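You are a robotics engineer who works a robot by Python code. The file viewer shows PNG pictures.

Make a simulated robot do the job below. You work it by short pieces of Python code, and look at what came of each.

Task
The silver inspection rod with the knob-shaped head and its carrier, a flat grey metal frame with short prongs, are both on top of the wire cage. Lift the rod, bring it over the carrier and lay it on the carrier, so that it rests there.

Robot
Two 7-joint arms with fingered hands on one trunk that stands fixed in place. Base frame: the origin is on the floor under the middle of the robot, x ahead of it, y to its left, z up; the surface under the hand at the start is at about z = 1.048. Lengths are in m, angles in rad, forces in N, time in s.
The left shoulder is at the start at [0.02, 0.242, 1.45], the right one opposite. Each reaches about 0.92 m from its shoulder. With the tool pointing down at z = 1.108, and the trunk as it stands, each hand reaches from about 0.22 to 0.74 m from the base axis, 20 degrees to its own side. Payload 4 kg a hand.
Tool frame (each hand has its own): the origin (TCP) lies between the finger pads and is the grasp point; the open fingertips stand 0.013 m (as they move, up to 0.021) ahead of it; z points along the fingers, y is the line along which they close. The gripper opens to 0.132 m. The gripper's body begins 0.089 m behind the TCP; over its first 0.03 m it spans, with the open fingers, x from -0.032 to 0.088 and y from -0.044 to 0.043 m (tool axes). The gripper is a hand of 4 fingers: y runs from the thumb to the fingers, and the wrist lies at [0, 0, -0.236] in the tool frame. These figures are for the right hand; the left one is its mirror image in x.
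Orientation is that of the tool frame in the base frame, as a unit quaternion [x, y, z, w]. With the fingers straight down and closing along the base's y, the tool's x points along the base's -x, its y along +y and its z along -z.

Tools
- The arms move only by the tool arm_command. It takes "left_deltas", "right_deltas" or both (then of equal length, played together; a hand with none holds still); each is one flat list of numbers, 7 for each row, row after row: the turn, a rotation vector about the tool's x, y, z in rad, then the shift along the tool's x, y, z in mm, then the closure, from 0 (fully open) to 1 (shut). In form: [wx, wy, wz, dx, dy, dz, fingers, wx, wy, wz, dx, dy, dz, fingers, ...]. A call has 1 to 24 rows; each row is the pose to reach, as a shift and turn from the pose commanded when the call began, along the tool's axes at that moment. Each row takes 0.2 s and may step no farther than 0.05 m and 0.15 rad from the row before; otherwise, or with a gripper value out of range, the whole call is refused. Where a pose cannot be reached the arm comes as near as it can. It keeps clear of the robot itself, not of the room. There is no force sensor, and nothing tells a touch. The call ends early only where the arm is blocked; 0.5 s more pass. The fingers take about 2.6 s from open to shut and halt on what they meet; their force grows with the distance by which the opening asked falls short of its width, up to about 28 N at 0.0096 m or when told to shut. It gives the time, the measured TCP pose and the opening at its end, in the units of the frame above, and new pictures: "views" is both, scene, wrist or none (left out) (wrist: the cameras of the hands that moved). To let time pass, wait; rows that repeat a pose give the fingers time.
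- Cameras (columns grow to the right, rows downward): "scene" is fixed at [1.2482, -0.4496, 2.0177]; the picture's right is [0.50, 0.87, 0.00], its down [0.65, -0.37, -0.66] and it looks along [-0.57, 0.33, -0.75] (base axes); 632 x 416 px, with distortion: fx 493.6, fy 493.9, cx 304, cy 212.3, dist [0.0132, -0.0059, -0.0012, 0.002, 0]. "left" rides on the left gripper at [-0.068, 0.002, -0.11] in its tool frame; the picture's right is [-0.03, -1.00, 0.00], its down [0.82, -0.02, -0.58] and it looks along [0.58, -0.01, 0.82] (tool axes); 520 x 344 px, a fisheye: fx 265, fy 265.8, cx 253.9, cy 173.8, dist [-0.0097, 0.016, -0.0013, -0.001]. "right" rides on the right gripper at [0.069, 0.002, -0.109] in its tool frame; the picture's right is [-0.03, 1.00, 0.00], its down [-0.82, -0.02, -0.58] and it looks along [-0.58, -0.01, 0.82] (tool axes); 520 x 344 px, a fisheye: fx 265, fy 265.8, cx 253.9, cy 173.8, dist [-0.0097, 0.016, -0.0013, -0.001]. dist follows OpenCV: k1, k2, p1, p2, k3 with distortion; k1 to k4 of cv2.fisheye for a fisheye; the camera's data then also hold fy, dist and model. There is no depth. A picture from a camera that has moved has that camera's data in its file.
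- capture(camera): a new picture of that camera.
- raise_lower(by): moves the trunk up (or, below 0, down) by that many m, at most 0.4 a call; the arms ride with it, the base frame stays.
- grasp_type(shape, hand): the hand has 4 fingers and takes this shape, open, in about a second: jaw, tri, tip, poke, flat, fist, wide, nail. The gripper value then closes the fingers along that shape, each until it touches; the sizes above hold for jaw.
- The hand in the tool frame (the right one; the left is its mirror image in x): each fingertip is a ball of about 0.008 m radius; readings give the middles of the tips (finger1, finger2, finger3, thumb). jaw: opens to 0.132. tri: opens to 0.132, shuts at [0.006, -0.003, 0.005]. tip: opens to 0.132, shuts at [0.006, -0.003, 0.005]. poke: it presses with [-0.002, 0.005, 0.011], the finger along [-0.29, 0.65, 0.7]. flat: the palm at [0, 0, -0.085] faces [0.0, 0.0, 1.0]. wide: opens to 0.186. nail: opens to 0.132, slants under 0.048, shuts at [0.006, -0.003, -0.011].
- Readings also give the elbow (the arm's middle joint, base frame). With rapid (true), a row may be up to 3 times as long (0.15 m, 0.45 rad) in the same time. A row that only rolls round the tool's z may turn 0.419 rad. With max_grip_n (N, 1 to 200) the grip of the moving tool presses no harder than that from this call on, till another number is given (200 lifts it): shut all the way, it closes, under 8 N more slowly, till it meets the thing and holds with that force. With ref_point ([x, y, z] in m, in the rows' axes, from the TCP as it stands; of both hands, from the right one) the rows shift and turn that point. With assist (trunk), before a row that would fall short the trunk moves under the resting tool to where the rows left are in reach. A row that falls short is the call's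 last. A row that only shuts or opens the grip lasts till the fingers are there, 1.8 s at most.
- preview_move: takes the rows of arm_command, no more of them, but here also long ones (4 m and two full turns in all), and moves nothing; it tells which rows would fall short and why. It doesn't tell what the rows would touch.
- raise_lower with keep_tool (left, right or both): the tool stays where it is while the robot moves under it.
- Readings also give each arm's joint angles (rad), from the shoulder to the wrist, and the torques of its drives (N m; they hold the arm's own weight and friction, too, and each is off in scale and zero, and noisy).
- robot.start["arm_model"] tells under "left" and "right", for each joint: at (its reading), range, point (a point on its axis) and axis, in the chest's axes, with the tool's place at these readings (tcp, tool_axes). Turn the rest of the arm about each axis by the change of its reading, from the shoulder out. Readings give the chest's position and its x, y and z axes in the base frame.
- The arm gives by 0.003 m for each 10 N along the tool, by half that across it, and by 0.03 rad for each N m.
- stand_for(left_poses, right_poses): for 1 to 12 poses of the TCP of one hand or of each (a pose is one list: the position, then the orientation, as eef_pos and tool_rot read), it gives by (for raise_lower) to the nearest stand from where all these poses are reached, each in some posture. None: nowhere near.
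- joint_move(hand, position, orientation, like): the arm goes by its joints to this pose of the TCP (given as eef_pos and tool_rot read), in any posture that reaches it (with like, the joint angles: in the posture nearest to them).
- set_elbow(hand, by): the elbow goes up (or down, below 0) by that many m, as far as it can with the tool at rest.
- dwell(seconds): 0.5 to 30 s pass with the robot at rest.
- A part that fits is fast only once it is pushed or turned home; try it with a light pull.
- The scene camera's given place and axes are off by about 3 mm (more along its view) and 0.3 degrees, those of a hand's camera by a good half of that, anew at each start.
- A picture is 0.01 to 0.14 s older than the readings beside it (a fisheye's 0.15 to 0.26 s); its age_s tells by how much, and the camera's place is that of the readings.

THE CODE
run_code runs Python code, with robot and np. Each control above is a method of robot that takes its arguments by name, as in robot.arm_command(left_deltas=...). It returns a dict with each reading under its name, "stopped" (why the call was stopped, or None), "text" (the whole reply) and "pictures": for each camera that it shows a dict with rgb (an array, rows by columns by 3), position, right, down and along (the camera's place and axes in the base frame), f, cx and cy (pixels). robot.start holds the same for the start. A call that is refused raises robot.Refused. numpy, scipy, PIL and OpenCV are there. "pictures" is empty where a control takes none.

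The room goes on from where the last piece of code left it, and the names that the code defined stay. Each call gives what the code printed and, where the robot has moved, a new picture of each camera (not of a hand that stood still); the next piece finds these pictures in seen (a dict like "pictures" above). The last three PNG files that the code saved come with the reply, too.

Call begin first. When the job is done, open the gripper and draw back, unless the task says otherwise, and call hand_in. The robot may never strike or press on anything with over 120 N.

Request:
begin()

```text
The code runs in /workdir/runs/start0.
time_s: 0.0
left_eef_pos: [0.4877, 0.1541, 1.3174]
left_tool_rot: [-0.001, 1.0, 0.0, 0.0]
left_opening: 0.1319
left_shape: jaw
left_fingertips: [[-0.0182, 0.0744, 0.0049], [0.0191, 0.074, 0.0054], [0.0175, -0.0736, 0.0058], [-0.0182, -0.074, 0.0047]]
left_joint angles: [1.688, 0.637, -1.426, 1.74, -1.44, 1.765, -0.449]
left_joint torques: [12.79, -3.02, 11.13, -1.07, -0.04, 0.18, -0.55]
left_elbow: [0.3198, 0.4294, 1.4871]
right_eef_pos: [0.5046, -0.2892, 1.2803]
right_tool_rot: [0.0, 1.0, -0.001, -0.001]
right_opening: 0.1318
right_shape: jaw
right_fingertips: [[0.0178, 0.0742, 0.0046], [-0.0179, 0.0739, 0.0053], [-0.0181, -0.0741, 0.005], [0.0176, -0.0742, 0.0041]]
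right_joint angles: [1.463, 0.89, -1.227, 1.724, -1.6, 1.838, 2.389]
right_joint torques: [15.92, 0.34, 7.46, -0.05, -0.2, 0.21, -0.07]
right_elbow: [0.2658, -0.4978, 1.4334]
trunk travel left (down, up): [-0.675, 0.08]
chest position: [0.0021, 0.0007, 1.4495]
chest axes: [[1.0, 0.0002, -0.0026], [-0.0002, 1.0, 0.0], [0.0026, 0.0, 1.0]]
at 0 s; pictures: scene, right, left
```

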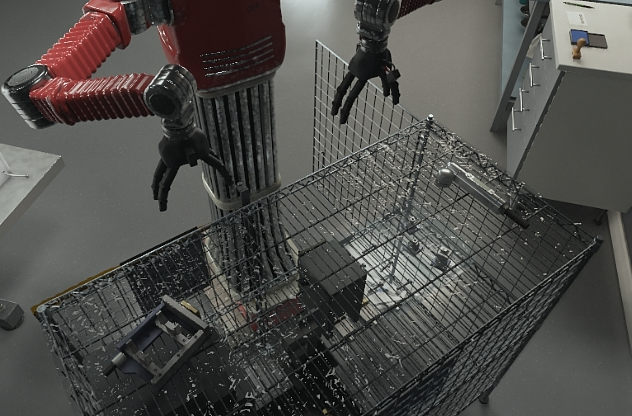

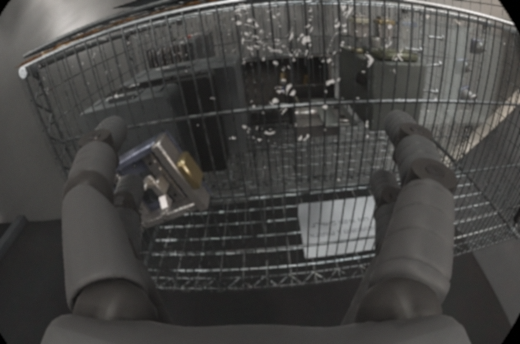

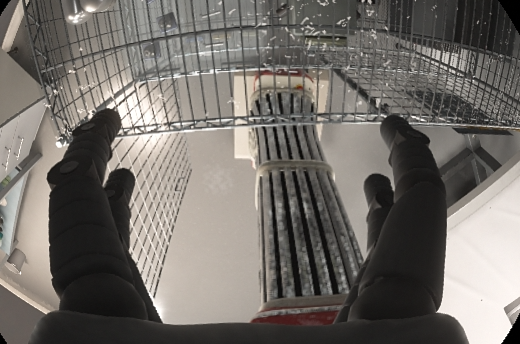

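```python
from PIL import Image
import cv2
S=robot.start
print(S.keys())
for k,v in S['pictures'].items():
    print(k,{a:b for a,b in v.items() if a!='rgb'})
def crop(p,x0,y0,x1,y1,s,name):
    im=Image.fromarray(p['rgb'][y0:y1,x0:x1]).resize(((x1-x0)*s,(y1-y0)*s),Image.BICUBIC); im.save(name)
crop(S['pictures']['scene'],400,130,560,250,6,'a.png')
crop(S['pictures']['scene'],90,280,240,400,6,'b.png')
crop(S['pictures']['right'],90,110,240,240,6,'c.png')
print(S['arm_model'])
```

```text
dict_keys(['stopped', 'text', 'time_s', 'left_eef_pos', 'left_tool_rot', 'left_opening', 'left_shape', 'left_fingertips', 'left_joint angles', 'left_joint torques', 'left_elbow', 'right_eef_pos', 'right_tool_rot', 'right_opening', 'right_shape', 'right_fingertips', 'right_joint angles', 'right_joint torques', 'right_elbow', 'trunk travel left (down, up)', 'chest position', 'chest axes', 'pictures', 'arm_model'])
scene {'position': array([ 1.2482, -0.4496,  2.0177]), 'right': array([0.4977, 0.8673, 0.    ]), 'down': array([ 0.6527, -0.3746, -0.6585]), 'along': array([-0.5712,  0.3278, -0.7525]), 'f': 493.6, 'cx': 304.0, 'cy': 212.3, 'fy': 493.9, 'dist': array([ 0.0132, -0.0059, -0.0012,  0.002 ,  0.    ]), 'model': 'radial', 'age_s': 0.054}
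right {'position': array([ 0.4357, -0.2876,  1.3898]), 'right': array([ 2.450e-02,  9.997e-01, -5.000e-04]), 'down': array([ 0.8169, -0.0197,  0.5765]), 'along': array([ 0.5763, -0.0145, -0.817 ]), 'f': 265.0, 'cx': 253.9, 'cy': 173.8, 'fy': 265.8, 'dist': array([-0.0097,  0.016 , -0.0013, -0.001 ]), 'model': 'fisheye', 'age_s': 0.229}
left {'position': array([0.5562, 0.1548, 1.427 ]), 'right': array([ 2.590e-02, -9.997e-01,  5.000e-04]), 'down': array([-0.8155, -0.0208,  0.5785]), 'along': array([-0.5782, -0.0154, -0.8158]), 'f': 265.0, 'cx': 253.9, 'cy': 173.8, 'fy': 265.8, 'dist': array([-0.0097,  0.016 , -0.0013, -0.001 ]), 'model': 'fisheye', 'age_s': 0.219}
{'left': {'at': [1.68843, 0.63739, -1.42611, 1.74044, -1.44077, 1.7647, -0.44803], 'range': [[-1.15192, 2.96706], [-0.40143, 2.56563], [-2.56563, 2.56563], [0.03491, 2.51327], [-2.86234, 2.86234], [-2.00713, 2.00713], [-3.00197, 3.00197]], 'point': [[0.0187, 0.1704, 0.0015], [0.0187, 0.2424, 0.0015], [0.1034, 0.3055, 0.0116], [0.3184, 0.4283, 0.0417], [0.39, 0.3499, 0.0659], [0.4843, 0.1536, 0.1089], [0.4844, 0.1536, 0.0539]], 'axis': [[0.0, -1.0, 0.0], [-0.1182, 0.0, 0.993], [-0.798, -0.5951, -0.095], [0.2022, -0.1159, -0.9725], [-0.4248, 0.8843, -0.1938], [0.9012, 0.4334, 0.0023], [-0.0026, 0.0, 1.0]], 'slides': [False, False, False, False, False, False, False], 'tcp': [0.4849, 0.1536, -0.1275], 'tool_axes': [[-1.0, -0.0003, -0.0026], [-0.0003, 1.0, 0.0], [0.0026, 0.0, -1.0]]}, 'right': {'at': [1.46293, 0.88959, -1.22609, 1.72369, -1.60064, 1.83731, 2.38901], 'range': [[-1.15192, 2.96706], [-0.40143, 2.56563], [-2.56563, 2.56563], [0.03491, 2.51327], [-2.86234, 2.86234], [-2.00713, 2.00713], [-3.00197, 3.00197]], 'point': [[0.0187, -0.1704, 0.0015], [0.0187, -0.2424, 0.0015], [0.0851, -0.3248, -0.0056], [0.2636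, -0.4988, -0.0143], [0.3551, -0.4461, 0.0126], [0.5013, -0.2899, 0.0714], [0.5014, -0.2899, 0.0164]], 'axis': [[0.0, -1.0, 0.0], [-0.1067, 0.0, -0.9943], [0.6261, -0.7769, -0.0672], [-0.1605, -0.2127, 0.9638], [0.6588, 0.7041, 0.2651], [-0.7299, 0.6836, -0.0017], [0.0025, 0.0001, -1.0]], 'slides': [False, False, False, False, False, False, False], 'tcp': [0.5019, -0.2898, -0.1649], 'tool_axes': [[-1.0, 0.0, -0.0025], [0.0, 1.0, 0.0001], [0.0025, 0.0001, -1.0]]}}
at 0 s; pictures: a.png, b.png, c.png
```

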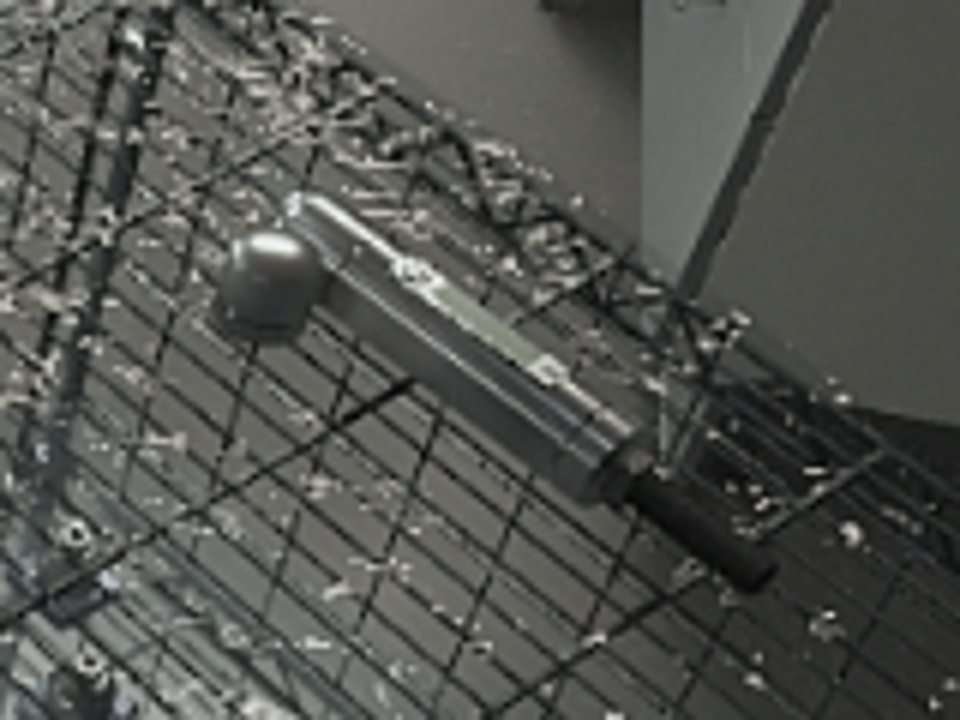

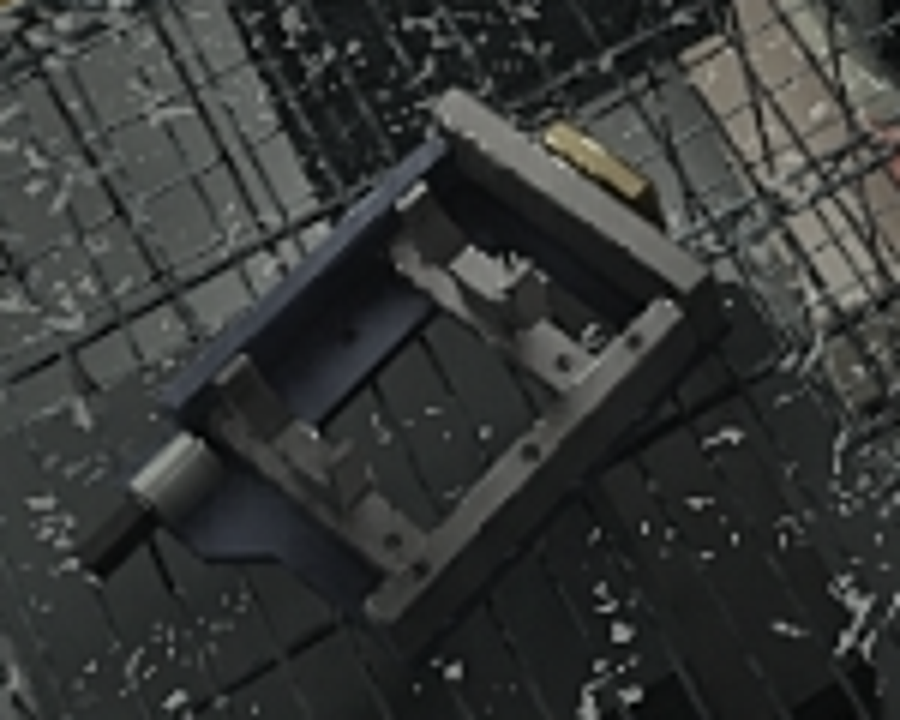

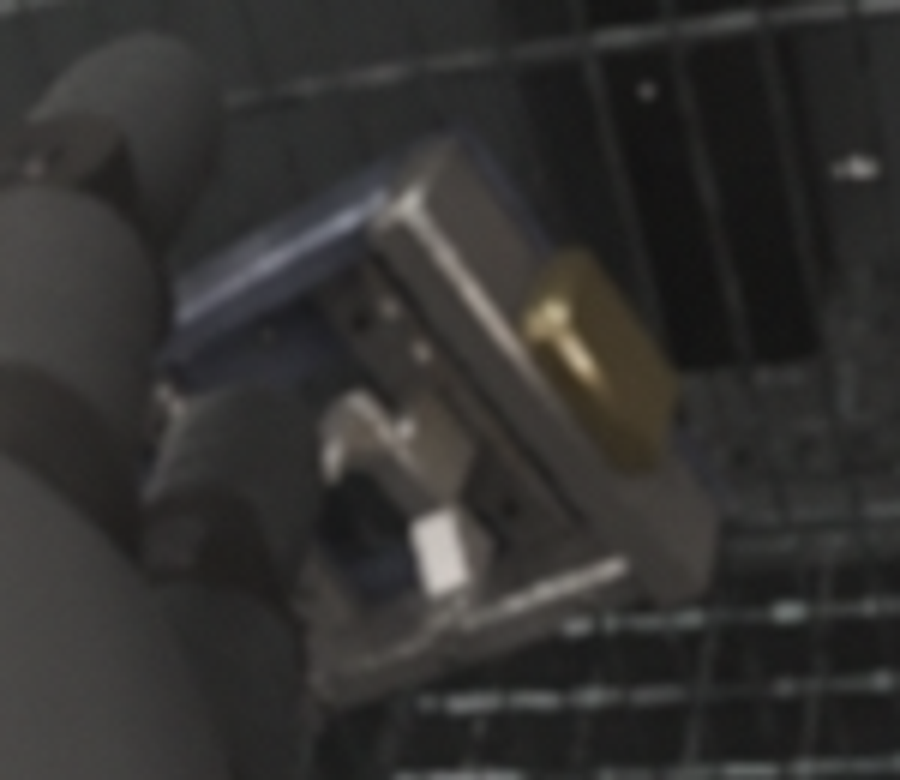

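```python
from scipy.spatial.transform import Rotation as Rot
np.set_printoptions(precision=4,suppress=True)
def camR(p):
    R=np.array([p['right'],p['down'],p['along']]).T
    U,_,Vt=np.linalg.svd(R); return U@Vt
def Kof(p): return np.array([[p['f'],0,p['cx']],[0,p['fy'],p['cy']],[0,0,1.]])
def ray(p,u,v):
    pt=np.array([[[u,v]]],float)
    if p['model']=='fisheye': n=cv2.fisheye.undistortPoints(pt,Kof(p),np.array(p['dist'],float))
    else: n=cv2.undistortPoints(pt,Kof(p),np.array(p['dist'],float))
    d=camR(p)@np.array([n[0,0,0],n[0,0,1],1]); return d/np.linalg.norm(d)
def onz(p,u,v,z):
    d=ray(p,u,v); o=np.array(p['position']); return o+d*(z-o[2])/d[2]
def proj(p,X):
    X=np.atleast_2d(np.array(X,float)); c=(X-p['position'])@camR(p)
    if p['model']=='fisheye':
        r=np.hypot(c[:,0],c[:,1])+1e-12; th=np.arctan2(r,c[:,2]); k=p['dist']
        td=th*(1+k[0]*th**2+k[1]*th**4+k[2]*th**6+k[3]*th**8)
        return np.c_[p['f']*td*c[:,0]/r+p['cx'],p['fy']*td*c[:,1]/r+p['cy']]
    return cv2.projectPoints(c.reshape(-1,1,3),np.zeros(3),np.zeros(3),Kof(p),np.array(p['dist'],float))[0].reshape(-1,2)
def tri(obs):
    A=np.zeros((3,3));b=np.zeros(3)
    for p,u,v in obs:
        d=ray(p,u,v);M=np.eye(3)-np.outer(d,d);A+=M;b+=M@p['position']
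    X=np.linalg.solve(A,b)
    return X,[np.round(proj(p,X)[0]-[u,v],1) for p,u,v in obs]
sc=S['pictures']['scene']
def c2(u,v,x0,y0,s): return (x0+(u+.5)/s-.5,y0+(v+.5)/s-.5)
for n,(u,v) in dict(knob=(265,285),head=(300,215),end=(620,470),tail=(765,578)).items():
    print(n,onz(sc,*c2(u,v,400,130,6),1.065))
for n,(u,v) in dict(c1=(445,100),c2=(705,280),c3=(385,610),c4=(170,405),tail=(90,565)).items():
    print(n,onz(sc,*c2(u,v,90,280,6),1.09))
for uv in [(35,311),(430,118),(599,241)]: print(onz(sc,*uv,1.048))
```

```text
knob [0.6043 0.3593 1.065 ]
head [0.5766 0.4036 1.065 ]
end [0.7671 0.4166 1.065 ]
tail [0.8412 0.4248 1.065 ]
c1 [ 0.6026 -0.431   1.09  ]
c2 [ 0.7166 -0.377   1.09  ]
c3 [ 0.7743 -0.5109  1.09  ]
c4 [ 0.6703 -0.5508  1.09  ]
tail [ 0.7124 -0.5889  1.09  ]
[ 0.4675 -0.6907  1.048 ]
[0.3689 0.5084 1.048 ]
[0.9565 0.5565 1.048 ]
at 0 s; pictures: none, as the robot has not moved
```

```python
def qdown(yaw=0,pitch=0,az=0):
    # yaw about base z of the standard down pose; pitch: fingers lean outward toward azimuth az
    R0=Rot.from_quat([0,1,0,0])
    ax=np.array([np.sin(az),-np.cos(az),0])
    return Rot.from_rotvec(ax*pitch)*Rot.from_euler('z',yaw)*R0
def sf(**k):
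    try:
        r=robot.stand_for(**k); return r['text']
    except Exception as e: return 'EXC '+str(e)
for p in [0,0.3,0.6]:
    print('L rod',p,sf(left_poses=[[0.69,0.41,1.065]+list(qdown(0,p,0.2).as_quat())]))
    print('R car',p,sf(right_poses=[[0.69,-0.47,1.09]+list(qdown(0.6,p,-0.3).as_quat())]))
    print('L car',p,sf(left_poses=[[0.69,-0.47,1.09]+list(qdown(-1,p,-0.8).as_quat())]))
    print('R rod',p,sf(right_poses=[[0.69,0.41,1.065]+list(qdown(0,p,0.8).as_quat())]))
```

```text
L rod 0 by: None
R car 0 by: None
L car 0 by: None
R rod 0 by: None
L rod 0.3 by: -0.2
R car 0.3 by: -0.1
L car 0.3 by: None
R rod 0.3 by: None
L rod 0.6 by: -0.2
R car 0.6 by: -0.2
L car 0.6 by: None
R rod 0.6 by: None
at 0 s; pictures: scene
```

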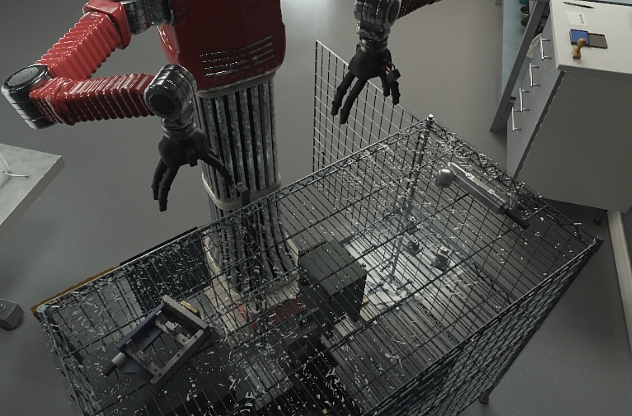

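```python
from scipy.optimize import least_squares
last=dict(S)
def upd(r):
    for k,v in r.items():
        if k not in('pictures',): last[k]=v
    return r
def pose(h): return np.array(last[h+'_eef_pos']),Rot.from_quat(last[h+'_tool_rot'])
grip={'left':0.,'right':0.}
def rows_to(h,wps,step=0.04,astep=0.12,g=None,start=None):
    p0,R0=start or pose(h); rows=[]; pa,Ra=p0,R0
    g=grip[h] if g is None else g
    for p,R in wps:
        p=np.array(p,float); rv=(Ra.inv()*R).as_rotvec()
        n=max(1,int(np.ceil(max(np.linalg.norm(p-pa)/step,np.linalg.norm(rv)/astep))))
        for i in range(1,n+1):
            t=i/n; pi=pa+(p-pa)*t; Ri=Ra*Rot.from_rotvec(rv*t)
            rows.append(list((R0.inv()*Ri).as_rotvec())+list(R0.inv().apply(pi-p0)*1000)+[g])
        pa,Ra=p,R
    return rows
def flat(rows): return [float(x) for r in rows for x in r]
def prev(h,wps,**k):
    rows=rows_to(h,wps,step=.1,astep=.3,**k)
    r=robot.preview_move(**{h+'_deltas':flat(rows)}); return r['text']
def show(h):
    p,R=pose(h); print(h,'pos',p,'z',R.as_matrix()[:,2],'y',R.as_matrix()[:,1],'open',last[h+'_opening'],'q',last[h+'_joint angles'],'elbow',last[h+'_elbow'])
def move(h,p,R,step=0.04,astep=0.12,views='none',via=[],**k):
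    wps=list(via)+[(p,R)]
    rows=rows_to(h,wps,step,astep)
    assert len(rows)<=24,len(rows)
    r=upd(robot.arm_command(**{h+'_deltas':flat(rows)},views=views,**k))
    pp,RR=pose(h)
    print('move',h,'err mm',np.round((pp-p)*1000,1),'rad',round((RR.inv()*R).magnitude(),3),'stopped',r['stopped'])
    return r
AM=S['arm_model']
def fk(h,q,chestp=None,chestR=None,allp=False):
    m=AM[h]; T=np.eye(4); pts=[]
    for i in range(7):
        a=np.array(m['axis'][i]);a/=np.linalg.norm(a);c=np.array(m['point'][i])
        pts.append(T[:3,:3]@c+T[:3,3])
        R=Rot.from_rotvec(a*(q[i]-m['at'][i])).as_matrix()
        Ti=np.eye(4);Ti[:3,:3]=R;Ti[:3,3]=c-R@c;T=T@Ti
    p=T[:3,:3]@m['tcp']+T[:3,3]; R=T[:3,:3]@np.array(m['tool_axes']).T
    cp=np.array(last['chest position']) if chestp is None else chestp
    cR=np.array(last['chest axes']).T if chestR is None else chestR
    if allp: return cp+cR@p,cR@R,[cp+cR@x for x in pts]
    return cp+cR@p,cR@R
def ik(h,p,R,q0=None,chestp=None,chestR=None,w=0.003,marg=0.05):
    q0=np.array(last[h+'_joint angles'] if q0 is None else q0); rg=np.array(AM[h]['range'])
    def f(q):
        pp,RR=fk(h,q,chestp,chestR)
        return np.r_[pp-p,0.3*(Rot.from_matrix(RR).inv()*R).as_rotvec(),w*(q-q0)]
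    s=least_squares(f,np.clip(q0,rg[:,0]+marg+1e-3,rg[:,1]-marg-1e-3),bounds=(rg[:,0]+marg,rg[:,1]-marg))
    return s.x,np.linalg.norm(s.fun[:6])
print(fk('left',last['left_joint angles']),fk('right',last['right_joint angles']))
print(prev('right',[([0.60,-0.46,1.22],qdown(0,0.0))]))
print(prev('right',[([0.62,-0.46,1.22],qdown(0,0.2))]))
```

```text
(array([0.4865, 0.1542, 1.3206]), array([[-1.    ,  0.0006, -0.0012],
       [ 0.0006,  1.    , -0.0002],
       [ 0.0012, -0.0002, -1.    ]])) (array([ 0.5032, -0.2892,  1.283 ]), array([[-1.    , -0.0003, -0.0016],
       [-0.0003,  1.    , -0.0006],
       [ 0.0016, -0.0006, -1.    ]]))
every row is in reach
right fingertips at the last pose, as now bent (base frame): [[0.581, -0.387, 1.216], [0.617, -0.387, 1.216], [0.617, -0.535, 1.216], [0.581, -0.535, 1.216]]
every row is in reach
right fingertips at the last pose, as now bent (base frame): [[0.602, -0.387, 1.213], [0.637, -0.387, 1.22], [0.637, -0.535, 1.22], [0.602, -0.535, 1.212]]
at 0 s; pictures: scene
```

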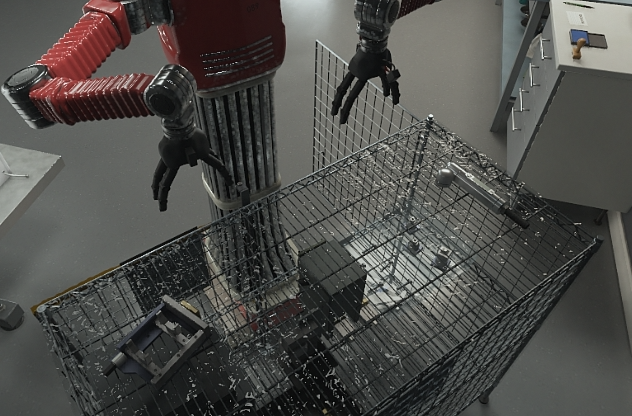

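```python
P={}
def cap(name,cam):
    r=robot.capture(camera=cam); P[name]=r['pictures'][cam]; return P[name]
print(prev('left',[([0.66,0.39,1.22],qdown(0,0.45,0.1))]))
move('right',[0.60,-0.46,1.20],qdown(0,0.0))
move('left',[0.66,0.39,1.22],qdown(0,0.45,0.1))
robot.dwell(seconds=0.5)
cap('r1','right');cap('l1','left')
crop(P['r1'],130,60,390,260,4,'a.png');crop(P['l1'],110,0,410,260,4,'b.png')
show('left');show('right')
```

```text
every row is in reach
left fingertips at the last pose, as now bent (base frame): [[0.677, 0.463, 1.228], [0.644, 0.464, 1.212], [0.646, 0.316, 1.206], [0.678, 0.315, 1.222]]
move right err mm [-1.6 -1.6 -1.6] rad 0.003 stopped None
move left err mm [-0.5  2.1  1.6] rad 0.006 stopped None
left pos [0.6595 0.3921 1.2216] z [ 0.4292  0.0464 -0.902 ] y [-0.0086  0.9988  0.0473] open 0.1319 q [1.508, 0.934, -1.503, 1.429, -1.874, 1.216, -1.033] elbow [0.2564, 0.5082, 1.4353]
right pos [ 0.5982 -0.4618  1.1984] z [-0.002 -0.002 -1.   ] y [-0.     1.    -0.002] open 0.1318 q [1.4, 0.857, -1.267, 1.066, -1.752, 1.667, 1.754] elbow [0.2713, -0.4892, 1.4121]
at 6 s; pictures: scene, right, left, a.png, b.png
```

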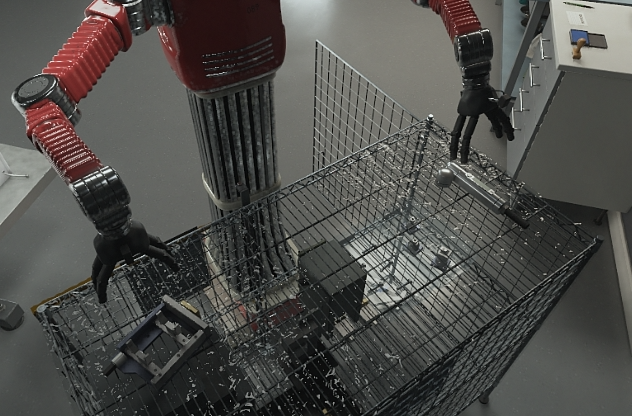

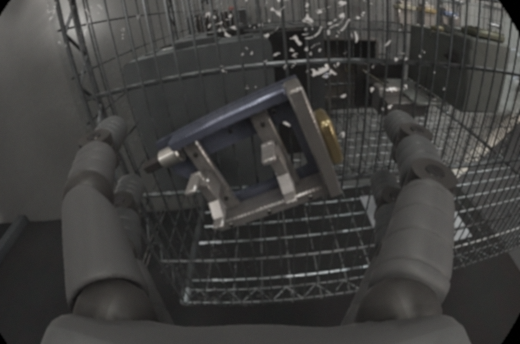

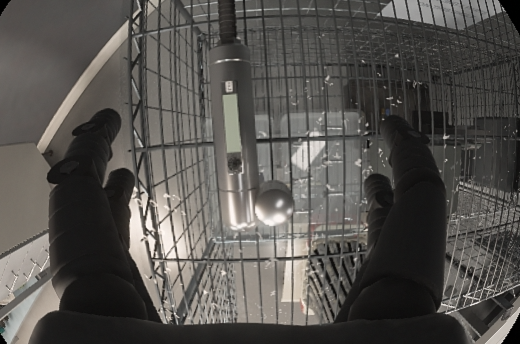

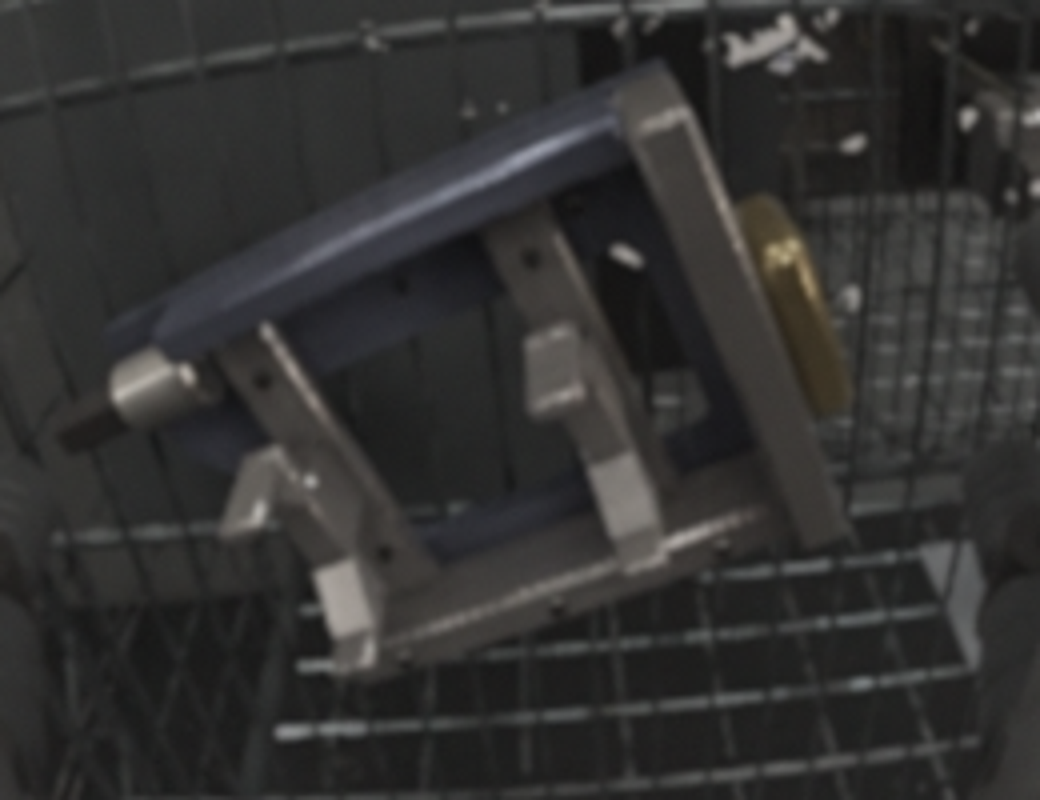

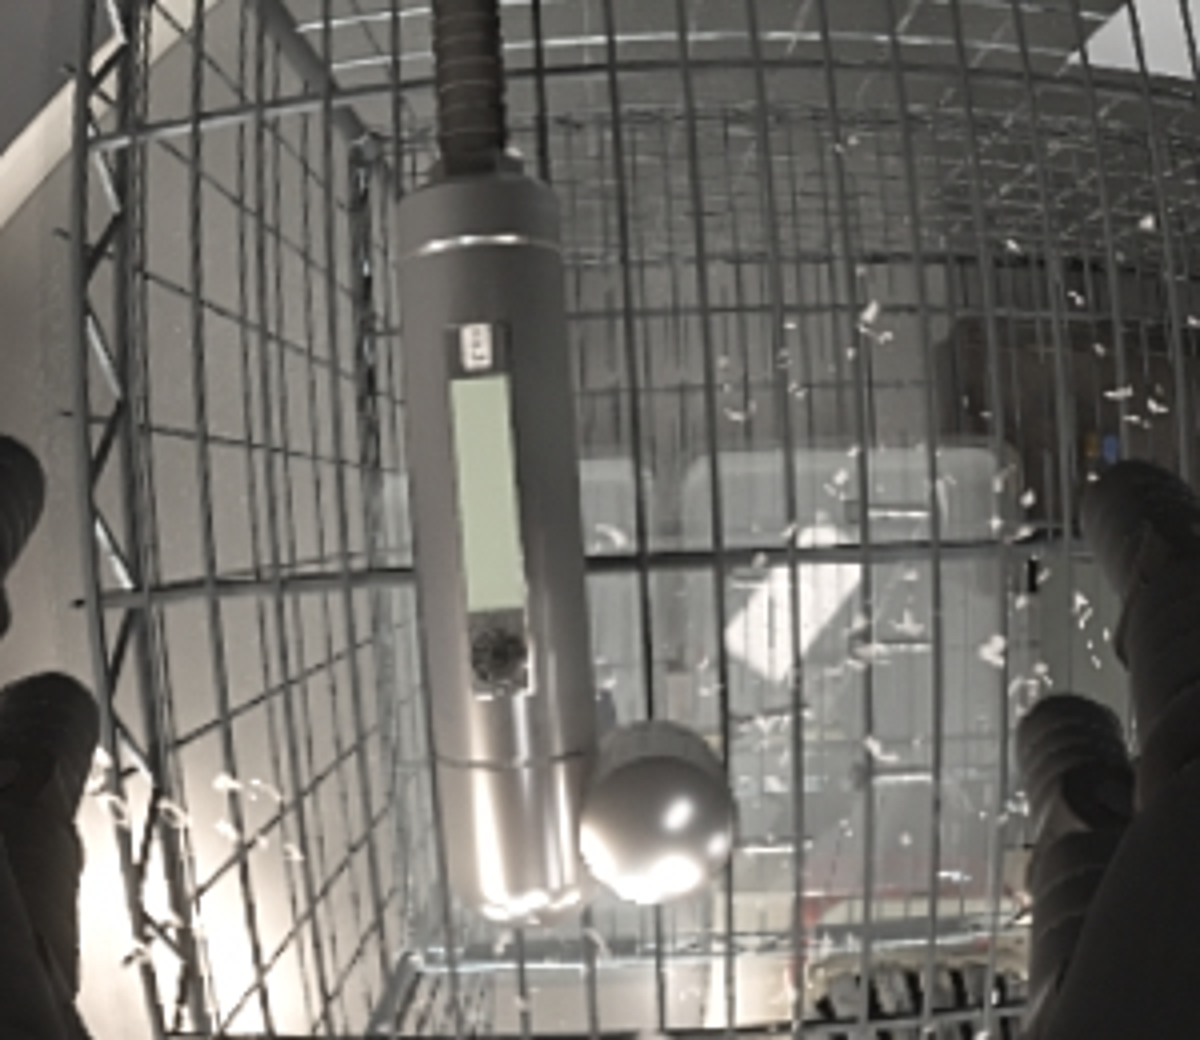

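```python
def campose(h,campos,target,up):
    # tool pose such that camera at campos looks to target, picture's 'down' ~ up vec
    along=np.array(target,float)-campos; along/=np.linalg.norm(along)
    dn=np.array(up,float); dn=dn-along*(dn@along); dn/=np.linalg.norm(dn)
    rt=np.cross(dn,along); Rc=np.c_[rt,dn,along]
    if h=='right': Rt=np.array([[-0.03,1,0],[-0.82,-0.02,-0.58],[-0.58,-0.01,0.82]]).T; t=np.array([0.069,0.002,-0.109])
    else: Rt=np.array([[-0.03,-1,0],[0.82,-0.02,-0.58],[0.58,-0.01,0.82]]).T; t=np.array([-0.068,0.002,-0.11])
    R=Rot.from_matrix(Rc)*Rot.from_matrix(Rt).inv()
    return np.array(campos)-R.apply(t),R
for pp,R in [([0.63,-0.47,1.17],qdown(0.5,-0.0)),([0.62,-0.47,1.2],qdown(0.5,-0.2,0)),([0.66,-0.47,1.2],qdown(0.5,0.3,-0.3))]:
    print(prev('right',[(pp,R)]))
print(prev('left',[([0.68,0.33,1.20],qdown(0,0.6,0.5))]))
```

```text
every row is in reach
right fingertips at the last pose, as now bent (base frame): [[0.579, -0.412, 1.168], [0.611, -0.395, 1.168], [0.682, -0.525, 1.167], [0.65, -0.542, 1.167]]
every row is in reach
right fingertips at the last pose, as now bent (base frame): [[0.569, -0.412, 1.208], [0.6, -0.395, 1.202], [0.67, -0.525, 1.187], [0.639, -0.542, 1.193]]
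every row is in reach
right fingertips at the last pose, as now bent (base frame): [[0.614, -0.414, 1.179], [0.644, -0.396, 1.186], [0.71, -0.525, 1.217], [0.68, -0.542, 1.21]]
every row is in reach
left fingertips at the last pose, as now bent (base frame): [[0.692, 0.398, 1.225], [0.661, 0.401, 1.207], [0.672, 0.259, 1.168], [0.703, 0.256, 1.186]]
at 6 s; pictures: scene
```

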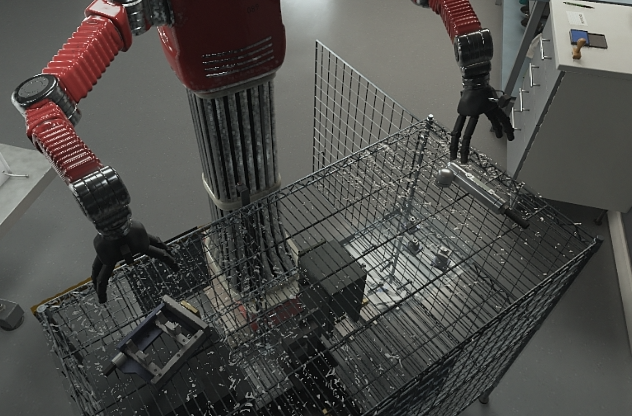

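```python
r1=P['r1']
def A(u,v): return (sc,*c2(u,v,90,280,6))
def B(u,v): return (r1,*c2(u,v,130,60,4))
for n,o in dict(h1=[A(634,341),B(722,549)],h2=[A(530,453),B(559,607)],h3=[A(420,570),B(404,657)],hb=[A(393,540),B(385,552)],blue=[A(348,333),B(402,286)],
  endN=[A(445,100),B(665,120)],endF=[A(700,280),B(825,538)],pAn=[A(412,197),B(555,400)],pBn=[A(232,370),B(245,520)],tail=[A(90,565),B(65,440)]).items():
    print(n,*tri(o))
l1=P['l1']
def A2(u,v): return (sc,*c2(u,v,400,130,6))
def B2(u,v): return (l1,*c2(u,v,110,0,4))
for n,o in dict(knob=[A2(268,283),B2(657,828)],lab=[A2(548,370),B2(477,346)],btn=[A2(413,272),B2(497,655)],neck=[A2(635,485),B2(470,165)]).items():
    print(n,*tri(o))
```

```text
h1 [ 0.7218 -0.4031  1.0839] [array([ 1.5, -1.1]), array([-3.1,  0.2])]
h2 [ 0.7429 -0.4487  1.0831] [array([ 1.5, -0.8]), array([-2.8,  0.1])]
h3 [ 0.7635 -0.4949  1.0825] [array([ 1.2, -0.5]), array([-1.9,  0. ])]
hb [ 0.7385 -0.5002  1.062 ] [array([ 1.2, -0.5]), array([-2.,  0.])]
blue [ 0.6528 -0.4894  1.0544] [array([ 1.3, -0.5]), array([-2.6,  0. ])]
endN [ 0.5986 -0.4271  1.0855] [array([ 1.5, -1. ]), array([-4.4,  0.4])]
endF [ 0.7144 -0.3751  1.0895] [array([ 1.3, -1.2]), array([-3.1,  0.2])]
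pAn [ 0.6515 -0.4515  1.1155] [array([ 1.2, -0.6]), array([-3.2,  0.1])]
pBn [ 0.6839 -0.5248  1.1142] [array([ 1.1, -0.2]), array([-2.2, -0. ])]
tail [ 0.6955 -0.5929  1.0603] [array([ 0.2, -0. ]), array([-0.4, -0. ])]
knob [0.5906 0.3712 1.0527] [array([-1.4, -1. ]), array([-1.3, -3.8])]
lab [0.7168 0.4202 1.0793] [array([0.6, 0. ]), array([1. , 1.1])]
btn [0.6378 0.4143 1.0746] [array([0.1, 0. ]), array([0.1, 0.2])]
neck [0.7734 0.4266 1.056 ] [array([ 1.1, -0.1]), array([1.6, 1.5])]
at 6 s; pictures: none, as the robot has not moved
```

```python
move('right',[0.63,-0.48,1.175],qdown(0.42,0.0)); robot.dwell(seconds=0.5); cap('r2','right')
crop(P['r2'],110,40,410,280,4,'a.png')
move('right',[0.60,-0.49,1.19],qdown(0.42,-0.35,0.0)); robot.dwell(seconds=0.5); cap('r3','right')
crop(P['r3'],110,80,410,320,4,'b.png')
show('right')
```

```text
move right err mm [1.1 2.4 2.7] rad 0.009 stopped None
move right err mm [ 9.9  5.8 -3.9] rad 0.144 stopped None
right pos [ 0.6099 -0.4842  1.1861] z [-0.2048 -0.0027 -0.9788] y [-0.3969  0.9143  0.0806] open 0.1318 q [1.52, 0.382, -1.328, 0.044, -1.868, 1.726, 0.806] elbow [0.3616, -0.3442, 1.4389]
at 10 s; pictures: scene, right, a.png, b.png
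```

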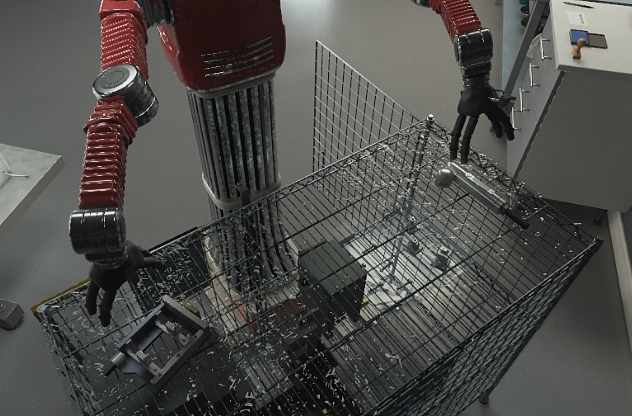

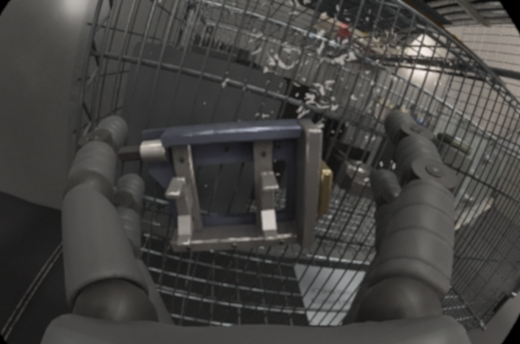

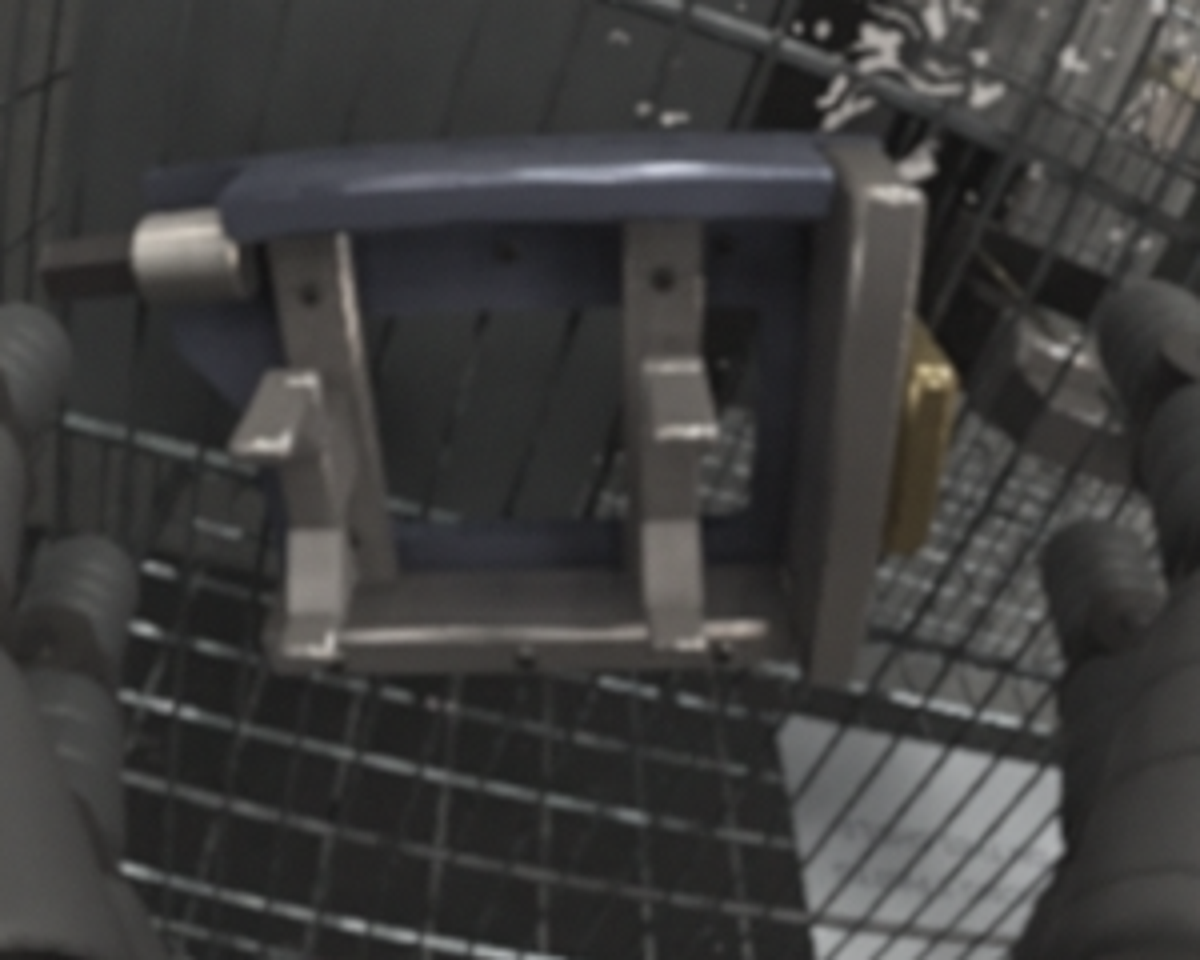

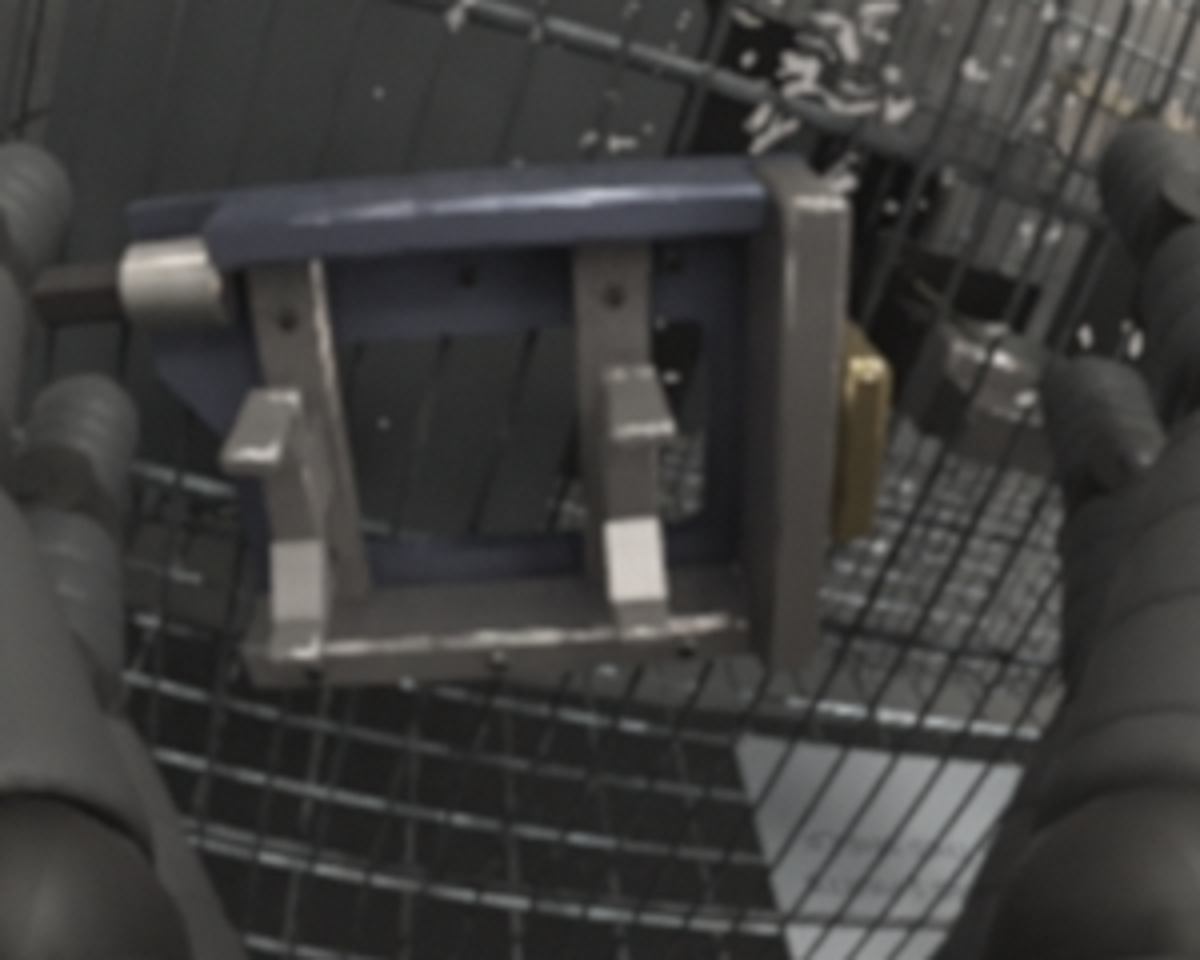

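```python
move('right',[0.58,-0.42,1.23],qdown(0.3,0.1,0.0)); show('right')
ax=np.array([-0.413,0.911,0]); C=np.array([0.688,-0.478,1.09])
for nm,cp,up in [('a',C+ax*0.2+[0,0,0.15],[0,0,1]),('b',C+ax*0.16+[0,0,0.2],[0,0,1]),('c',C-ax*0.1+[0,0,0.2],[0,0,1]),('d',C+[0.0,0,0.22],[-1,0.3,0])]:
    p,R=campose('right',cp,C,up)
    q,e=ik('right',p,R)
    print(nm,p,R.as_matrix()[:,2],q,round(e,4))
```

```text
move right err mm [ 30.2 -64.  -43.4] rad 0.33 stopped None
right pos [ 0.6102 -0.484   1.1866] z [-0.2067 -0.0031 -0.9784] y [-0.3968  0.9143  0.0809] open 0.1318 q [1.522, 0.384, -1.33, 0.049, -1.868, 1.728, 0.81] elbow [0.3572, -0.3488, 1.4378]
a [ 0.646  -0.3863  1.1574] [ 0.1251 -0.2801 -0.9518] [ 1.4642  0.1675 -1.418   0.0849 -1.9886  1.4563  2.6524] 0.0614
b [ 0.6527 -0.401   1.1853] [ 0.0229 -0.0547 -0.9982] [ 1.5184  0.2684 -1.3084  0.0849 -1.8689  1.5684  2.5057] 0.0299
c [ 0.7083 -0.5218  1.1718] [ 0.064  -0.1371 -0.9885] [ 1.4842  0.438  -1.3579  0.1827 -1.8803  1.3705 -0.6988] 0.0279
d [ 0.6944 -0.4795  1.1811] [ 0.5536 -0.1643 -0.8164] [ 1.4156  0.9579 -1.5382  1.2766 -2.0421  0.9689 -0.8334] 0.0001
at 10 s; pictures: scene
```

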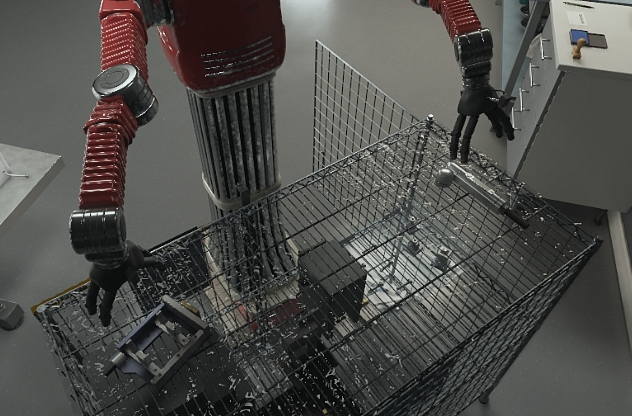

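```python
print(last['text'])
print(prev('right',[([0.58,-0.42,1.23],qdown(0.3,0.1,0.0))]))
```

```text
time_s: 10.2
left_eef_pos: [0.6607, 0.3924, 1.2216]
left_tool_rot: [0.001, 0.975, 0.024, 0.22]
left_opening: 0.1319
left_shape: jaw
left_fingertips: [[-0.0182, 0.0744, 0.0049], [0.0191, 0.074, 0.0054], [0.0175, -0.0736, 0.0058], [-0.0182, -0.074, 0.0047]]
left_joint angles: [1.506, 0.932, -1.503, 1.429, -1.874, 1.215, -1.033]
left_joint torques: [12.77, -1.81, 11.66, -0.36, -0.24, -0.25, -0.52]
left_elbow: [0.2556, 0.5082, 1.4366]
right_eef_pos: [0.6102, -0.484, 1.1866]
right_tool_rot: [-0.206, 0.973, 0.02, -0.102]
right_opening: 0.1318
right_shape: jaw
right_fingertips: [[0.0178, 0.0742, 0.0046], [-0.0179, 0.0739, 0.0053], [-0.0181, -0.0741, 0.005], [0.0176, -0.0742, 0.0041]]
right_joint angles: [1.522, 0.384, -1.33, 0.049, -1.868, 1.728, 0.81]
right_joint torques: [21.38, 0.99, 0.44, 1.04, -0.27, 0.39, 0.04]
right_elbow: [0.3572, -0.3488, 1.4378]
right hand out of reach, approached as far as the arm can: row 1 (row 1: joint 4 at its end (1 is at the shoulder); short by 0.027 m and 0.105 rad)
right joints allow a turn about the tool's z of: [2.094, -3.665]
trunk travel left (down, up): [-0.675, 0.08]
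chest position: [0.002, 0.0005, 1.4476]
chest axes: [[1.0, 0.0, -0.0028], [0.0, 1.0, 0.0], [0.0028, 0.0, 1.0]]
right hand would fall short: row 1, 2 (row 1: joint 4 at its end (1 is at the shoulder); short by 0.041 m and 0.175 rad; another posture of the arm reaches the last pose; with assist the robot looks for a place from which the rows are in reach)
right fingertips at the last pose, as now bent (base frame): [[0.541, -0.356, 1.22], [0.575, -0.345, 1.223], [0.618, -0.486, 1.228], [0.584, -0.497, 1.224]]
at 10 s; pictures: scene
```

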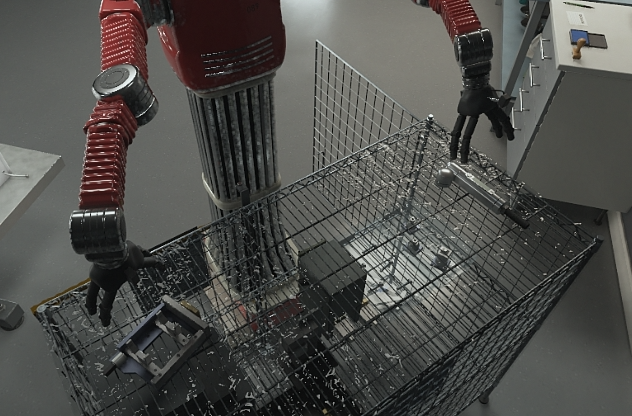

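```python
tipsJ=np.array([[0.018,0.074,0.005],[-0.018,0.074,0.005],[-0.018,-0.074,0.005],[0.018,-0.074,0.005]])
def simj(h,q1,n=8):
    q0=np.array(last[h+'_joint angles'])
    for t in np.linspace(0,1,n):
        p,R=fk(h,q0+(q1-q0)*t); print(round(t,2),p,'lowest tip',(p+tipsJ@R.T)[:,2].min().round(3))
pT,RT=np.array([0.58,-0.44,1.25]),qdown(0.3,0.1,0.0)
q1,e=ik('right',pT,RT,q0=[1.4,0.857,-1.267,1.066,-1.752,1.667,1.5]);print(q1,e)
simj('right',q1)
```

```text
[ 1.4239  0.9709 -1.2266  1.3355 -1.739   1.6705  1.6028] 2.31593338307097e-05
0.0 [ 0.6089 -0.4838  1.1894] lowest tip 1.175
0.14 [ 0.6216 -0.4837  1.1937] lowest tip 1.182
0.29 [ 0.629  -0.4813  1.2003] lowest tip 1.191
0.43 [ 0.6308 -0.4769  1.2087] lowest tip 1.201
0.57 [ 0.6268 -0.4704  1.2185] lowest tip 1.213
0.71 [ 0.617  -0.462   1.2291] lowest tip 1.223
0.86 [ 0.6014 -0.4518  1.2398] lowest tip 1.232
1.0 [ 0.58 -0.44  1.25] lowest tip 1.241
at 10 s; pictures: none, as the robot has not moved
```

```python
def jmove(h,p,R,like):
    r=upd(robot.joint_move(hand=h,position=[float(x) for x in p],orientation=[float(x) for x in R.as_quat()],like=[float(x) for x in like]))
    pp,RR=pose(h); print('jmove',h,'err mm',np.round((pp-p)*1000,1),'rad',round((RR.inv()*R).magnitude(),3),'stopped',r['stopped']); return r
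jmove('right',pT,RT,q1); show('right')
for nm,p,R in [('a',[0.64,-0.38,1.18],qdown(-1.1,0.3,-0.6)),('a2',[0.62,-0.36,1.17],qdown(-1.1,0.3,-0.9)),('c',[0.70,-0.53,1.18],qdown(2.0,0.3,0.0)),('d',[0.69,-0.48,1.18],qdown(3.0,0.6,-0.3))]:
    q,e=ik('right',np.array(p),R,q0=np.r_[q1[:6],{'a':2.7,'a2':2.7,'c':-0.2,'d':-1}[nm]])
    print(nm,p,R.as_matrix()[:,2],q,round(e,4))
```

```text
jmove right err mm [ 0.4  0.  -0.2] rad 0.006 stopped None
right pos [ 0.5804 -0.44    1.2498] z [ 0.095   0.0004 -0.9955] y [-0.2976  0.9543 -0.028 ] open 0.1318 q [1.414, 0.969, -1.208, 1.339, -1.747, 1.684, 1.602] elbow [0.2448, -0.52, 1.4237]
a [0.64, -0.38, 1.18] [ 0.2439 -0.1669 -0.9553] [ 0.9701  0.5952 -0.5959  1.3363 -2.4883  1.7786  2.952 ] 0.0001
a2 [0.62, -0.36, 1.17] [ 0.1837 -0.2315 -0.9553] [ 0.916   0.5163 -0.5407  1.3886 -2.6234  1.905   2.952 ] 0.0001
c [0.7, -0.53, 1.18] [ 0.2955  0.     -0.9553] [ 1.4171  0.6556 -1.2267  0.4714 -1.7848  1.2787 -0.644 ] 0.0003
d [0.69, -0.48, 1.18] [ 0.5394 -0.1669 -0.8253] [ 1.2607  0.9465 -1.2815  1.2814 -2.1303  1.0717 -1.018 ] 0.0
at 14 s; pictures: scene, right
```

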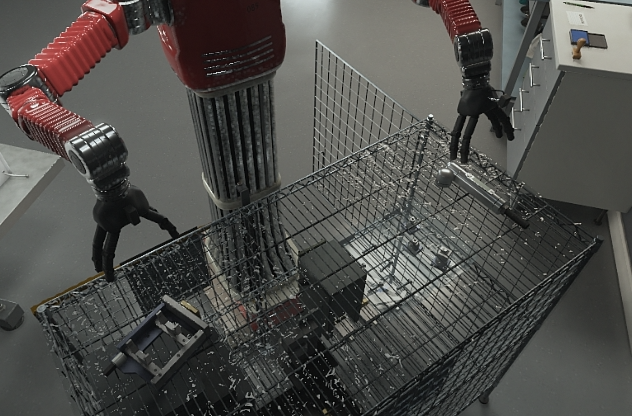

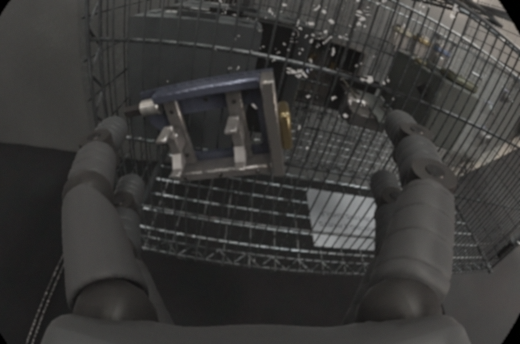

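```python
def smove(h,p,R,via=[],step=0.04,astep=0.12,**k):
    rows=rows_to(h,list(via)+[(p,R)],step,astep)
    t=robot.preview_move(**{h+'_deltas':flat(rows)})['text']
    if not t.startswith('every row is in reach'):
        print('NOT MOVED:',t); return None
    return move(h,np.array(p,float),R,step,astep,via=via,**k)
def snap(name,h):
    upd(robot.dwell(seconds=0.5)); return cap(name,h)
snap('r4','right')
if smove('right',[0.63,-0.36,1.18],qdown(-0.9,0.3,-0.7)):
    snap('r5','right'); crop(P['r5'],110,40,410,280,4,'a.png')
show('right')
```

```text
move right err mm [-0.5  0.4  0.4] rad 0.011 stopped None
right pos [ 0.6292 -0.3601  1.18  ] z [ 0.2328 -0.1944 -0.9529] y [0.7787 0.6242 0.0629] open 0.1318 q [1.196, 0.749, -1.084, 1.408, -2.173, 1.637, 3.005] elbow [0.2841, -0.4652, 1.3627]
at 17 s; pictures: scene, right, a.png
```

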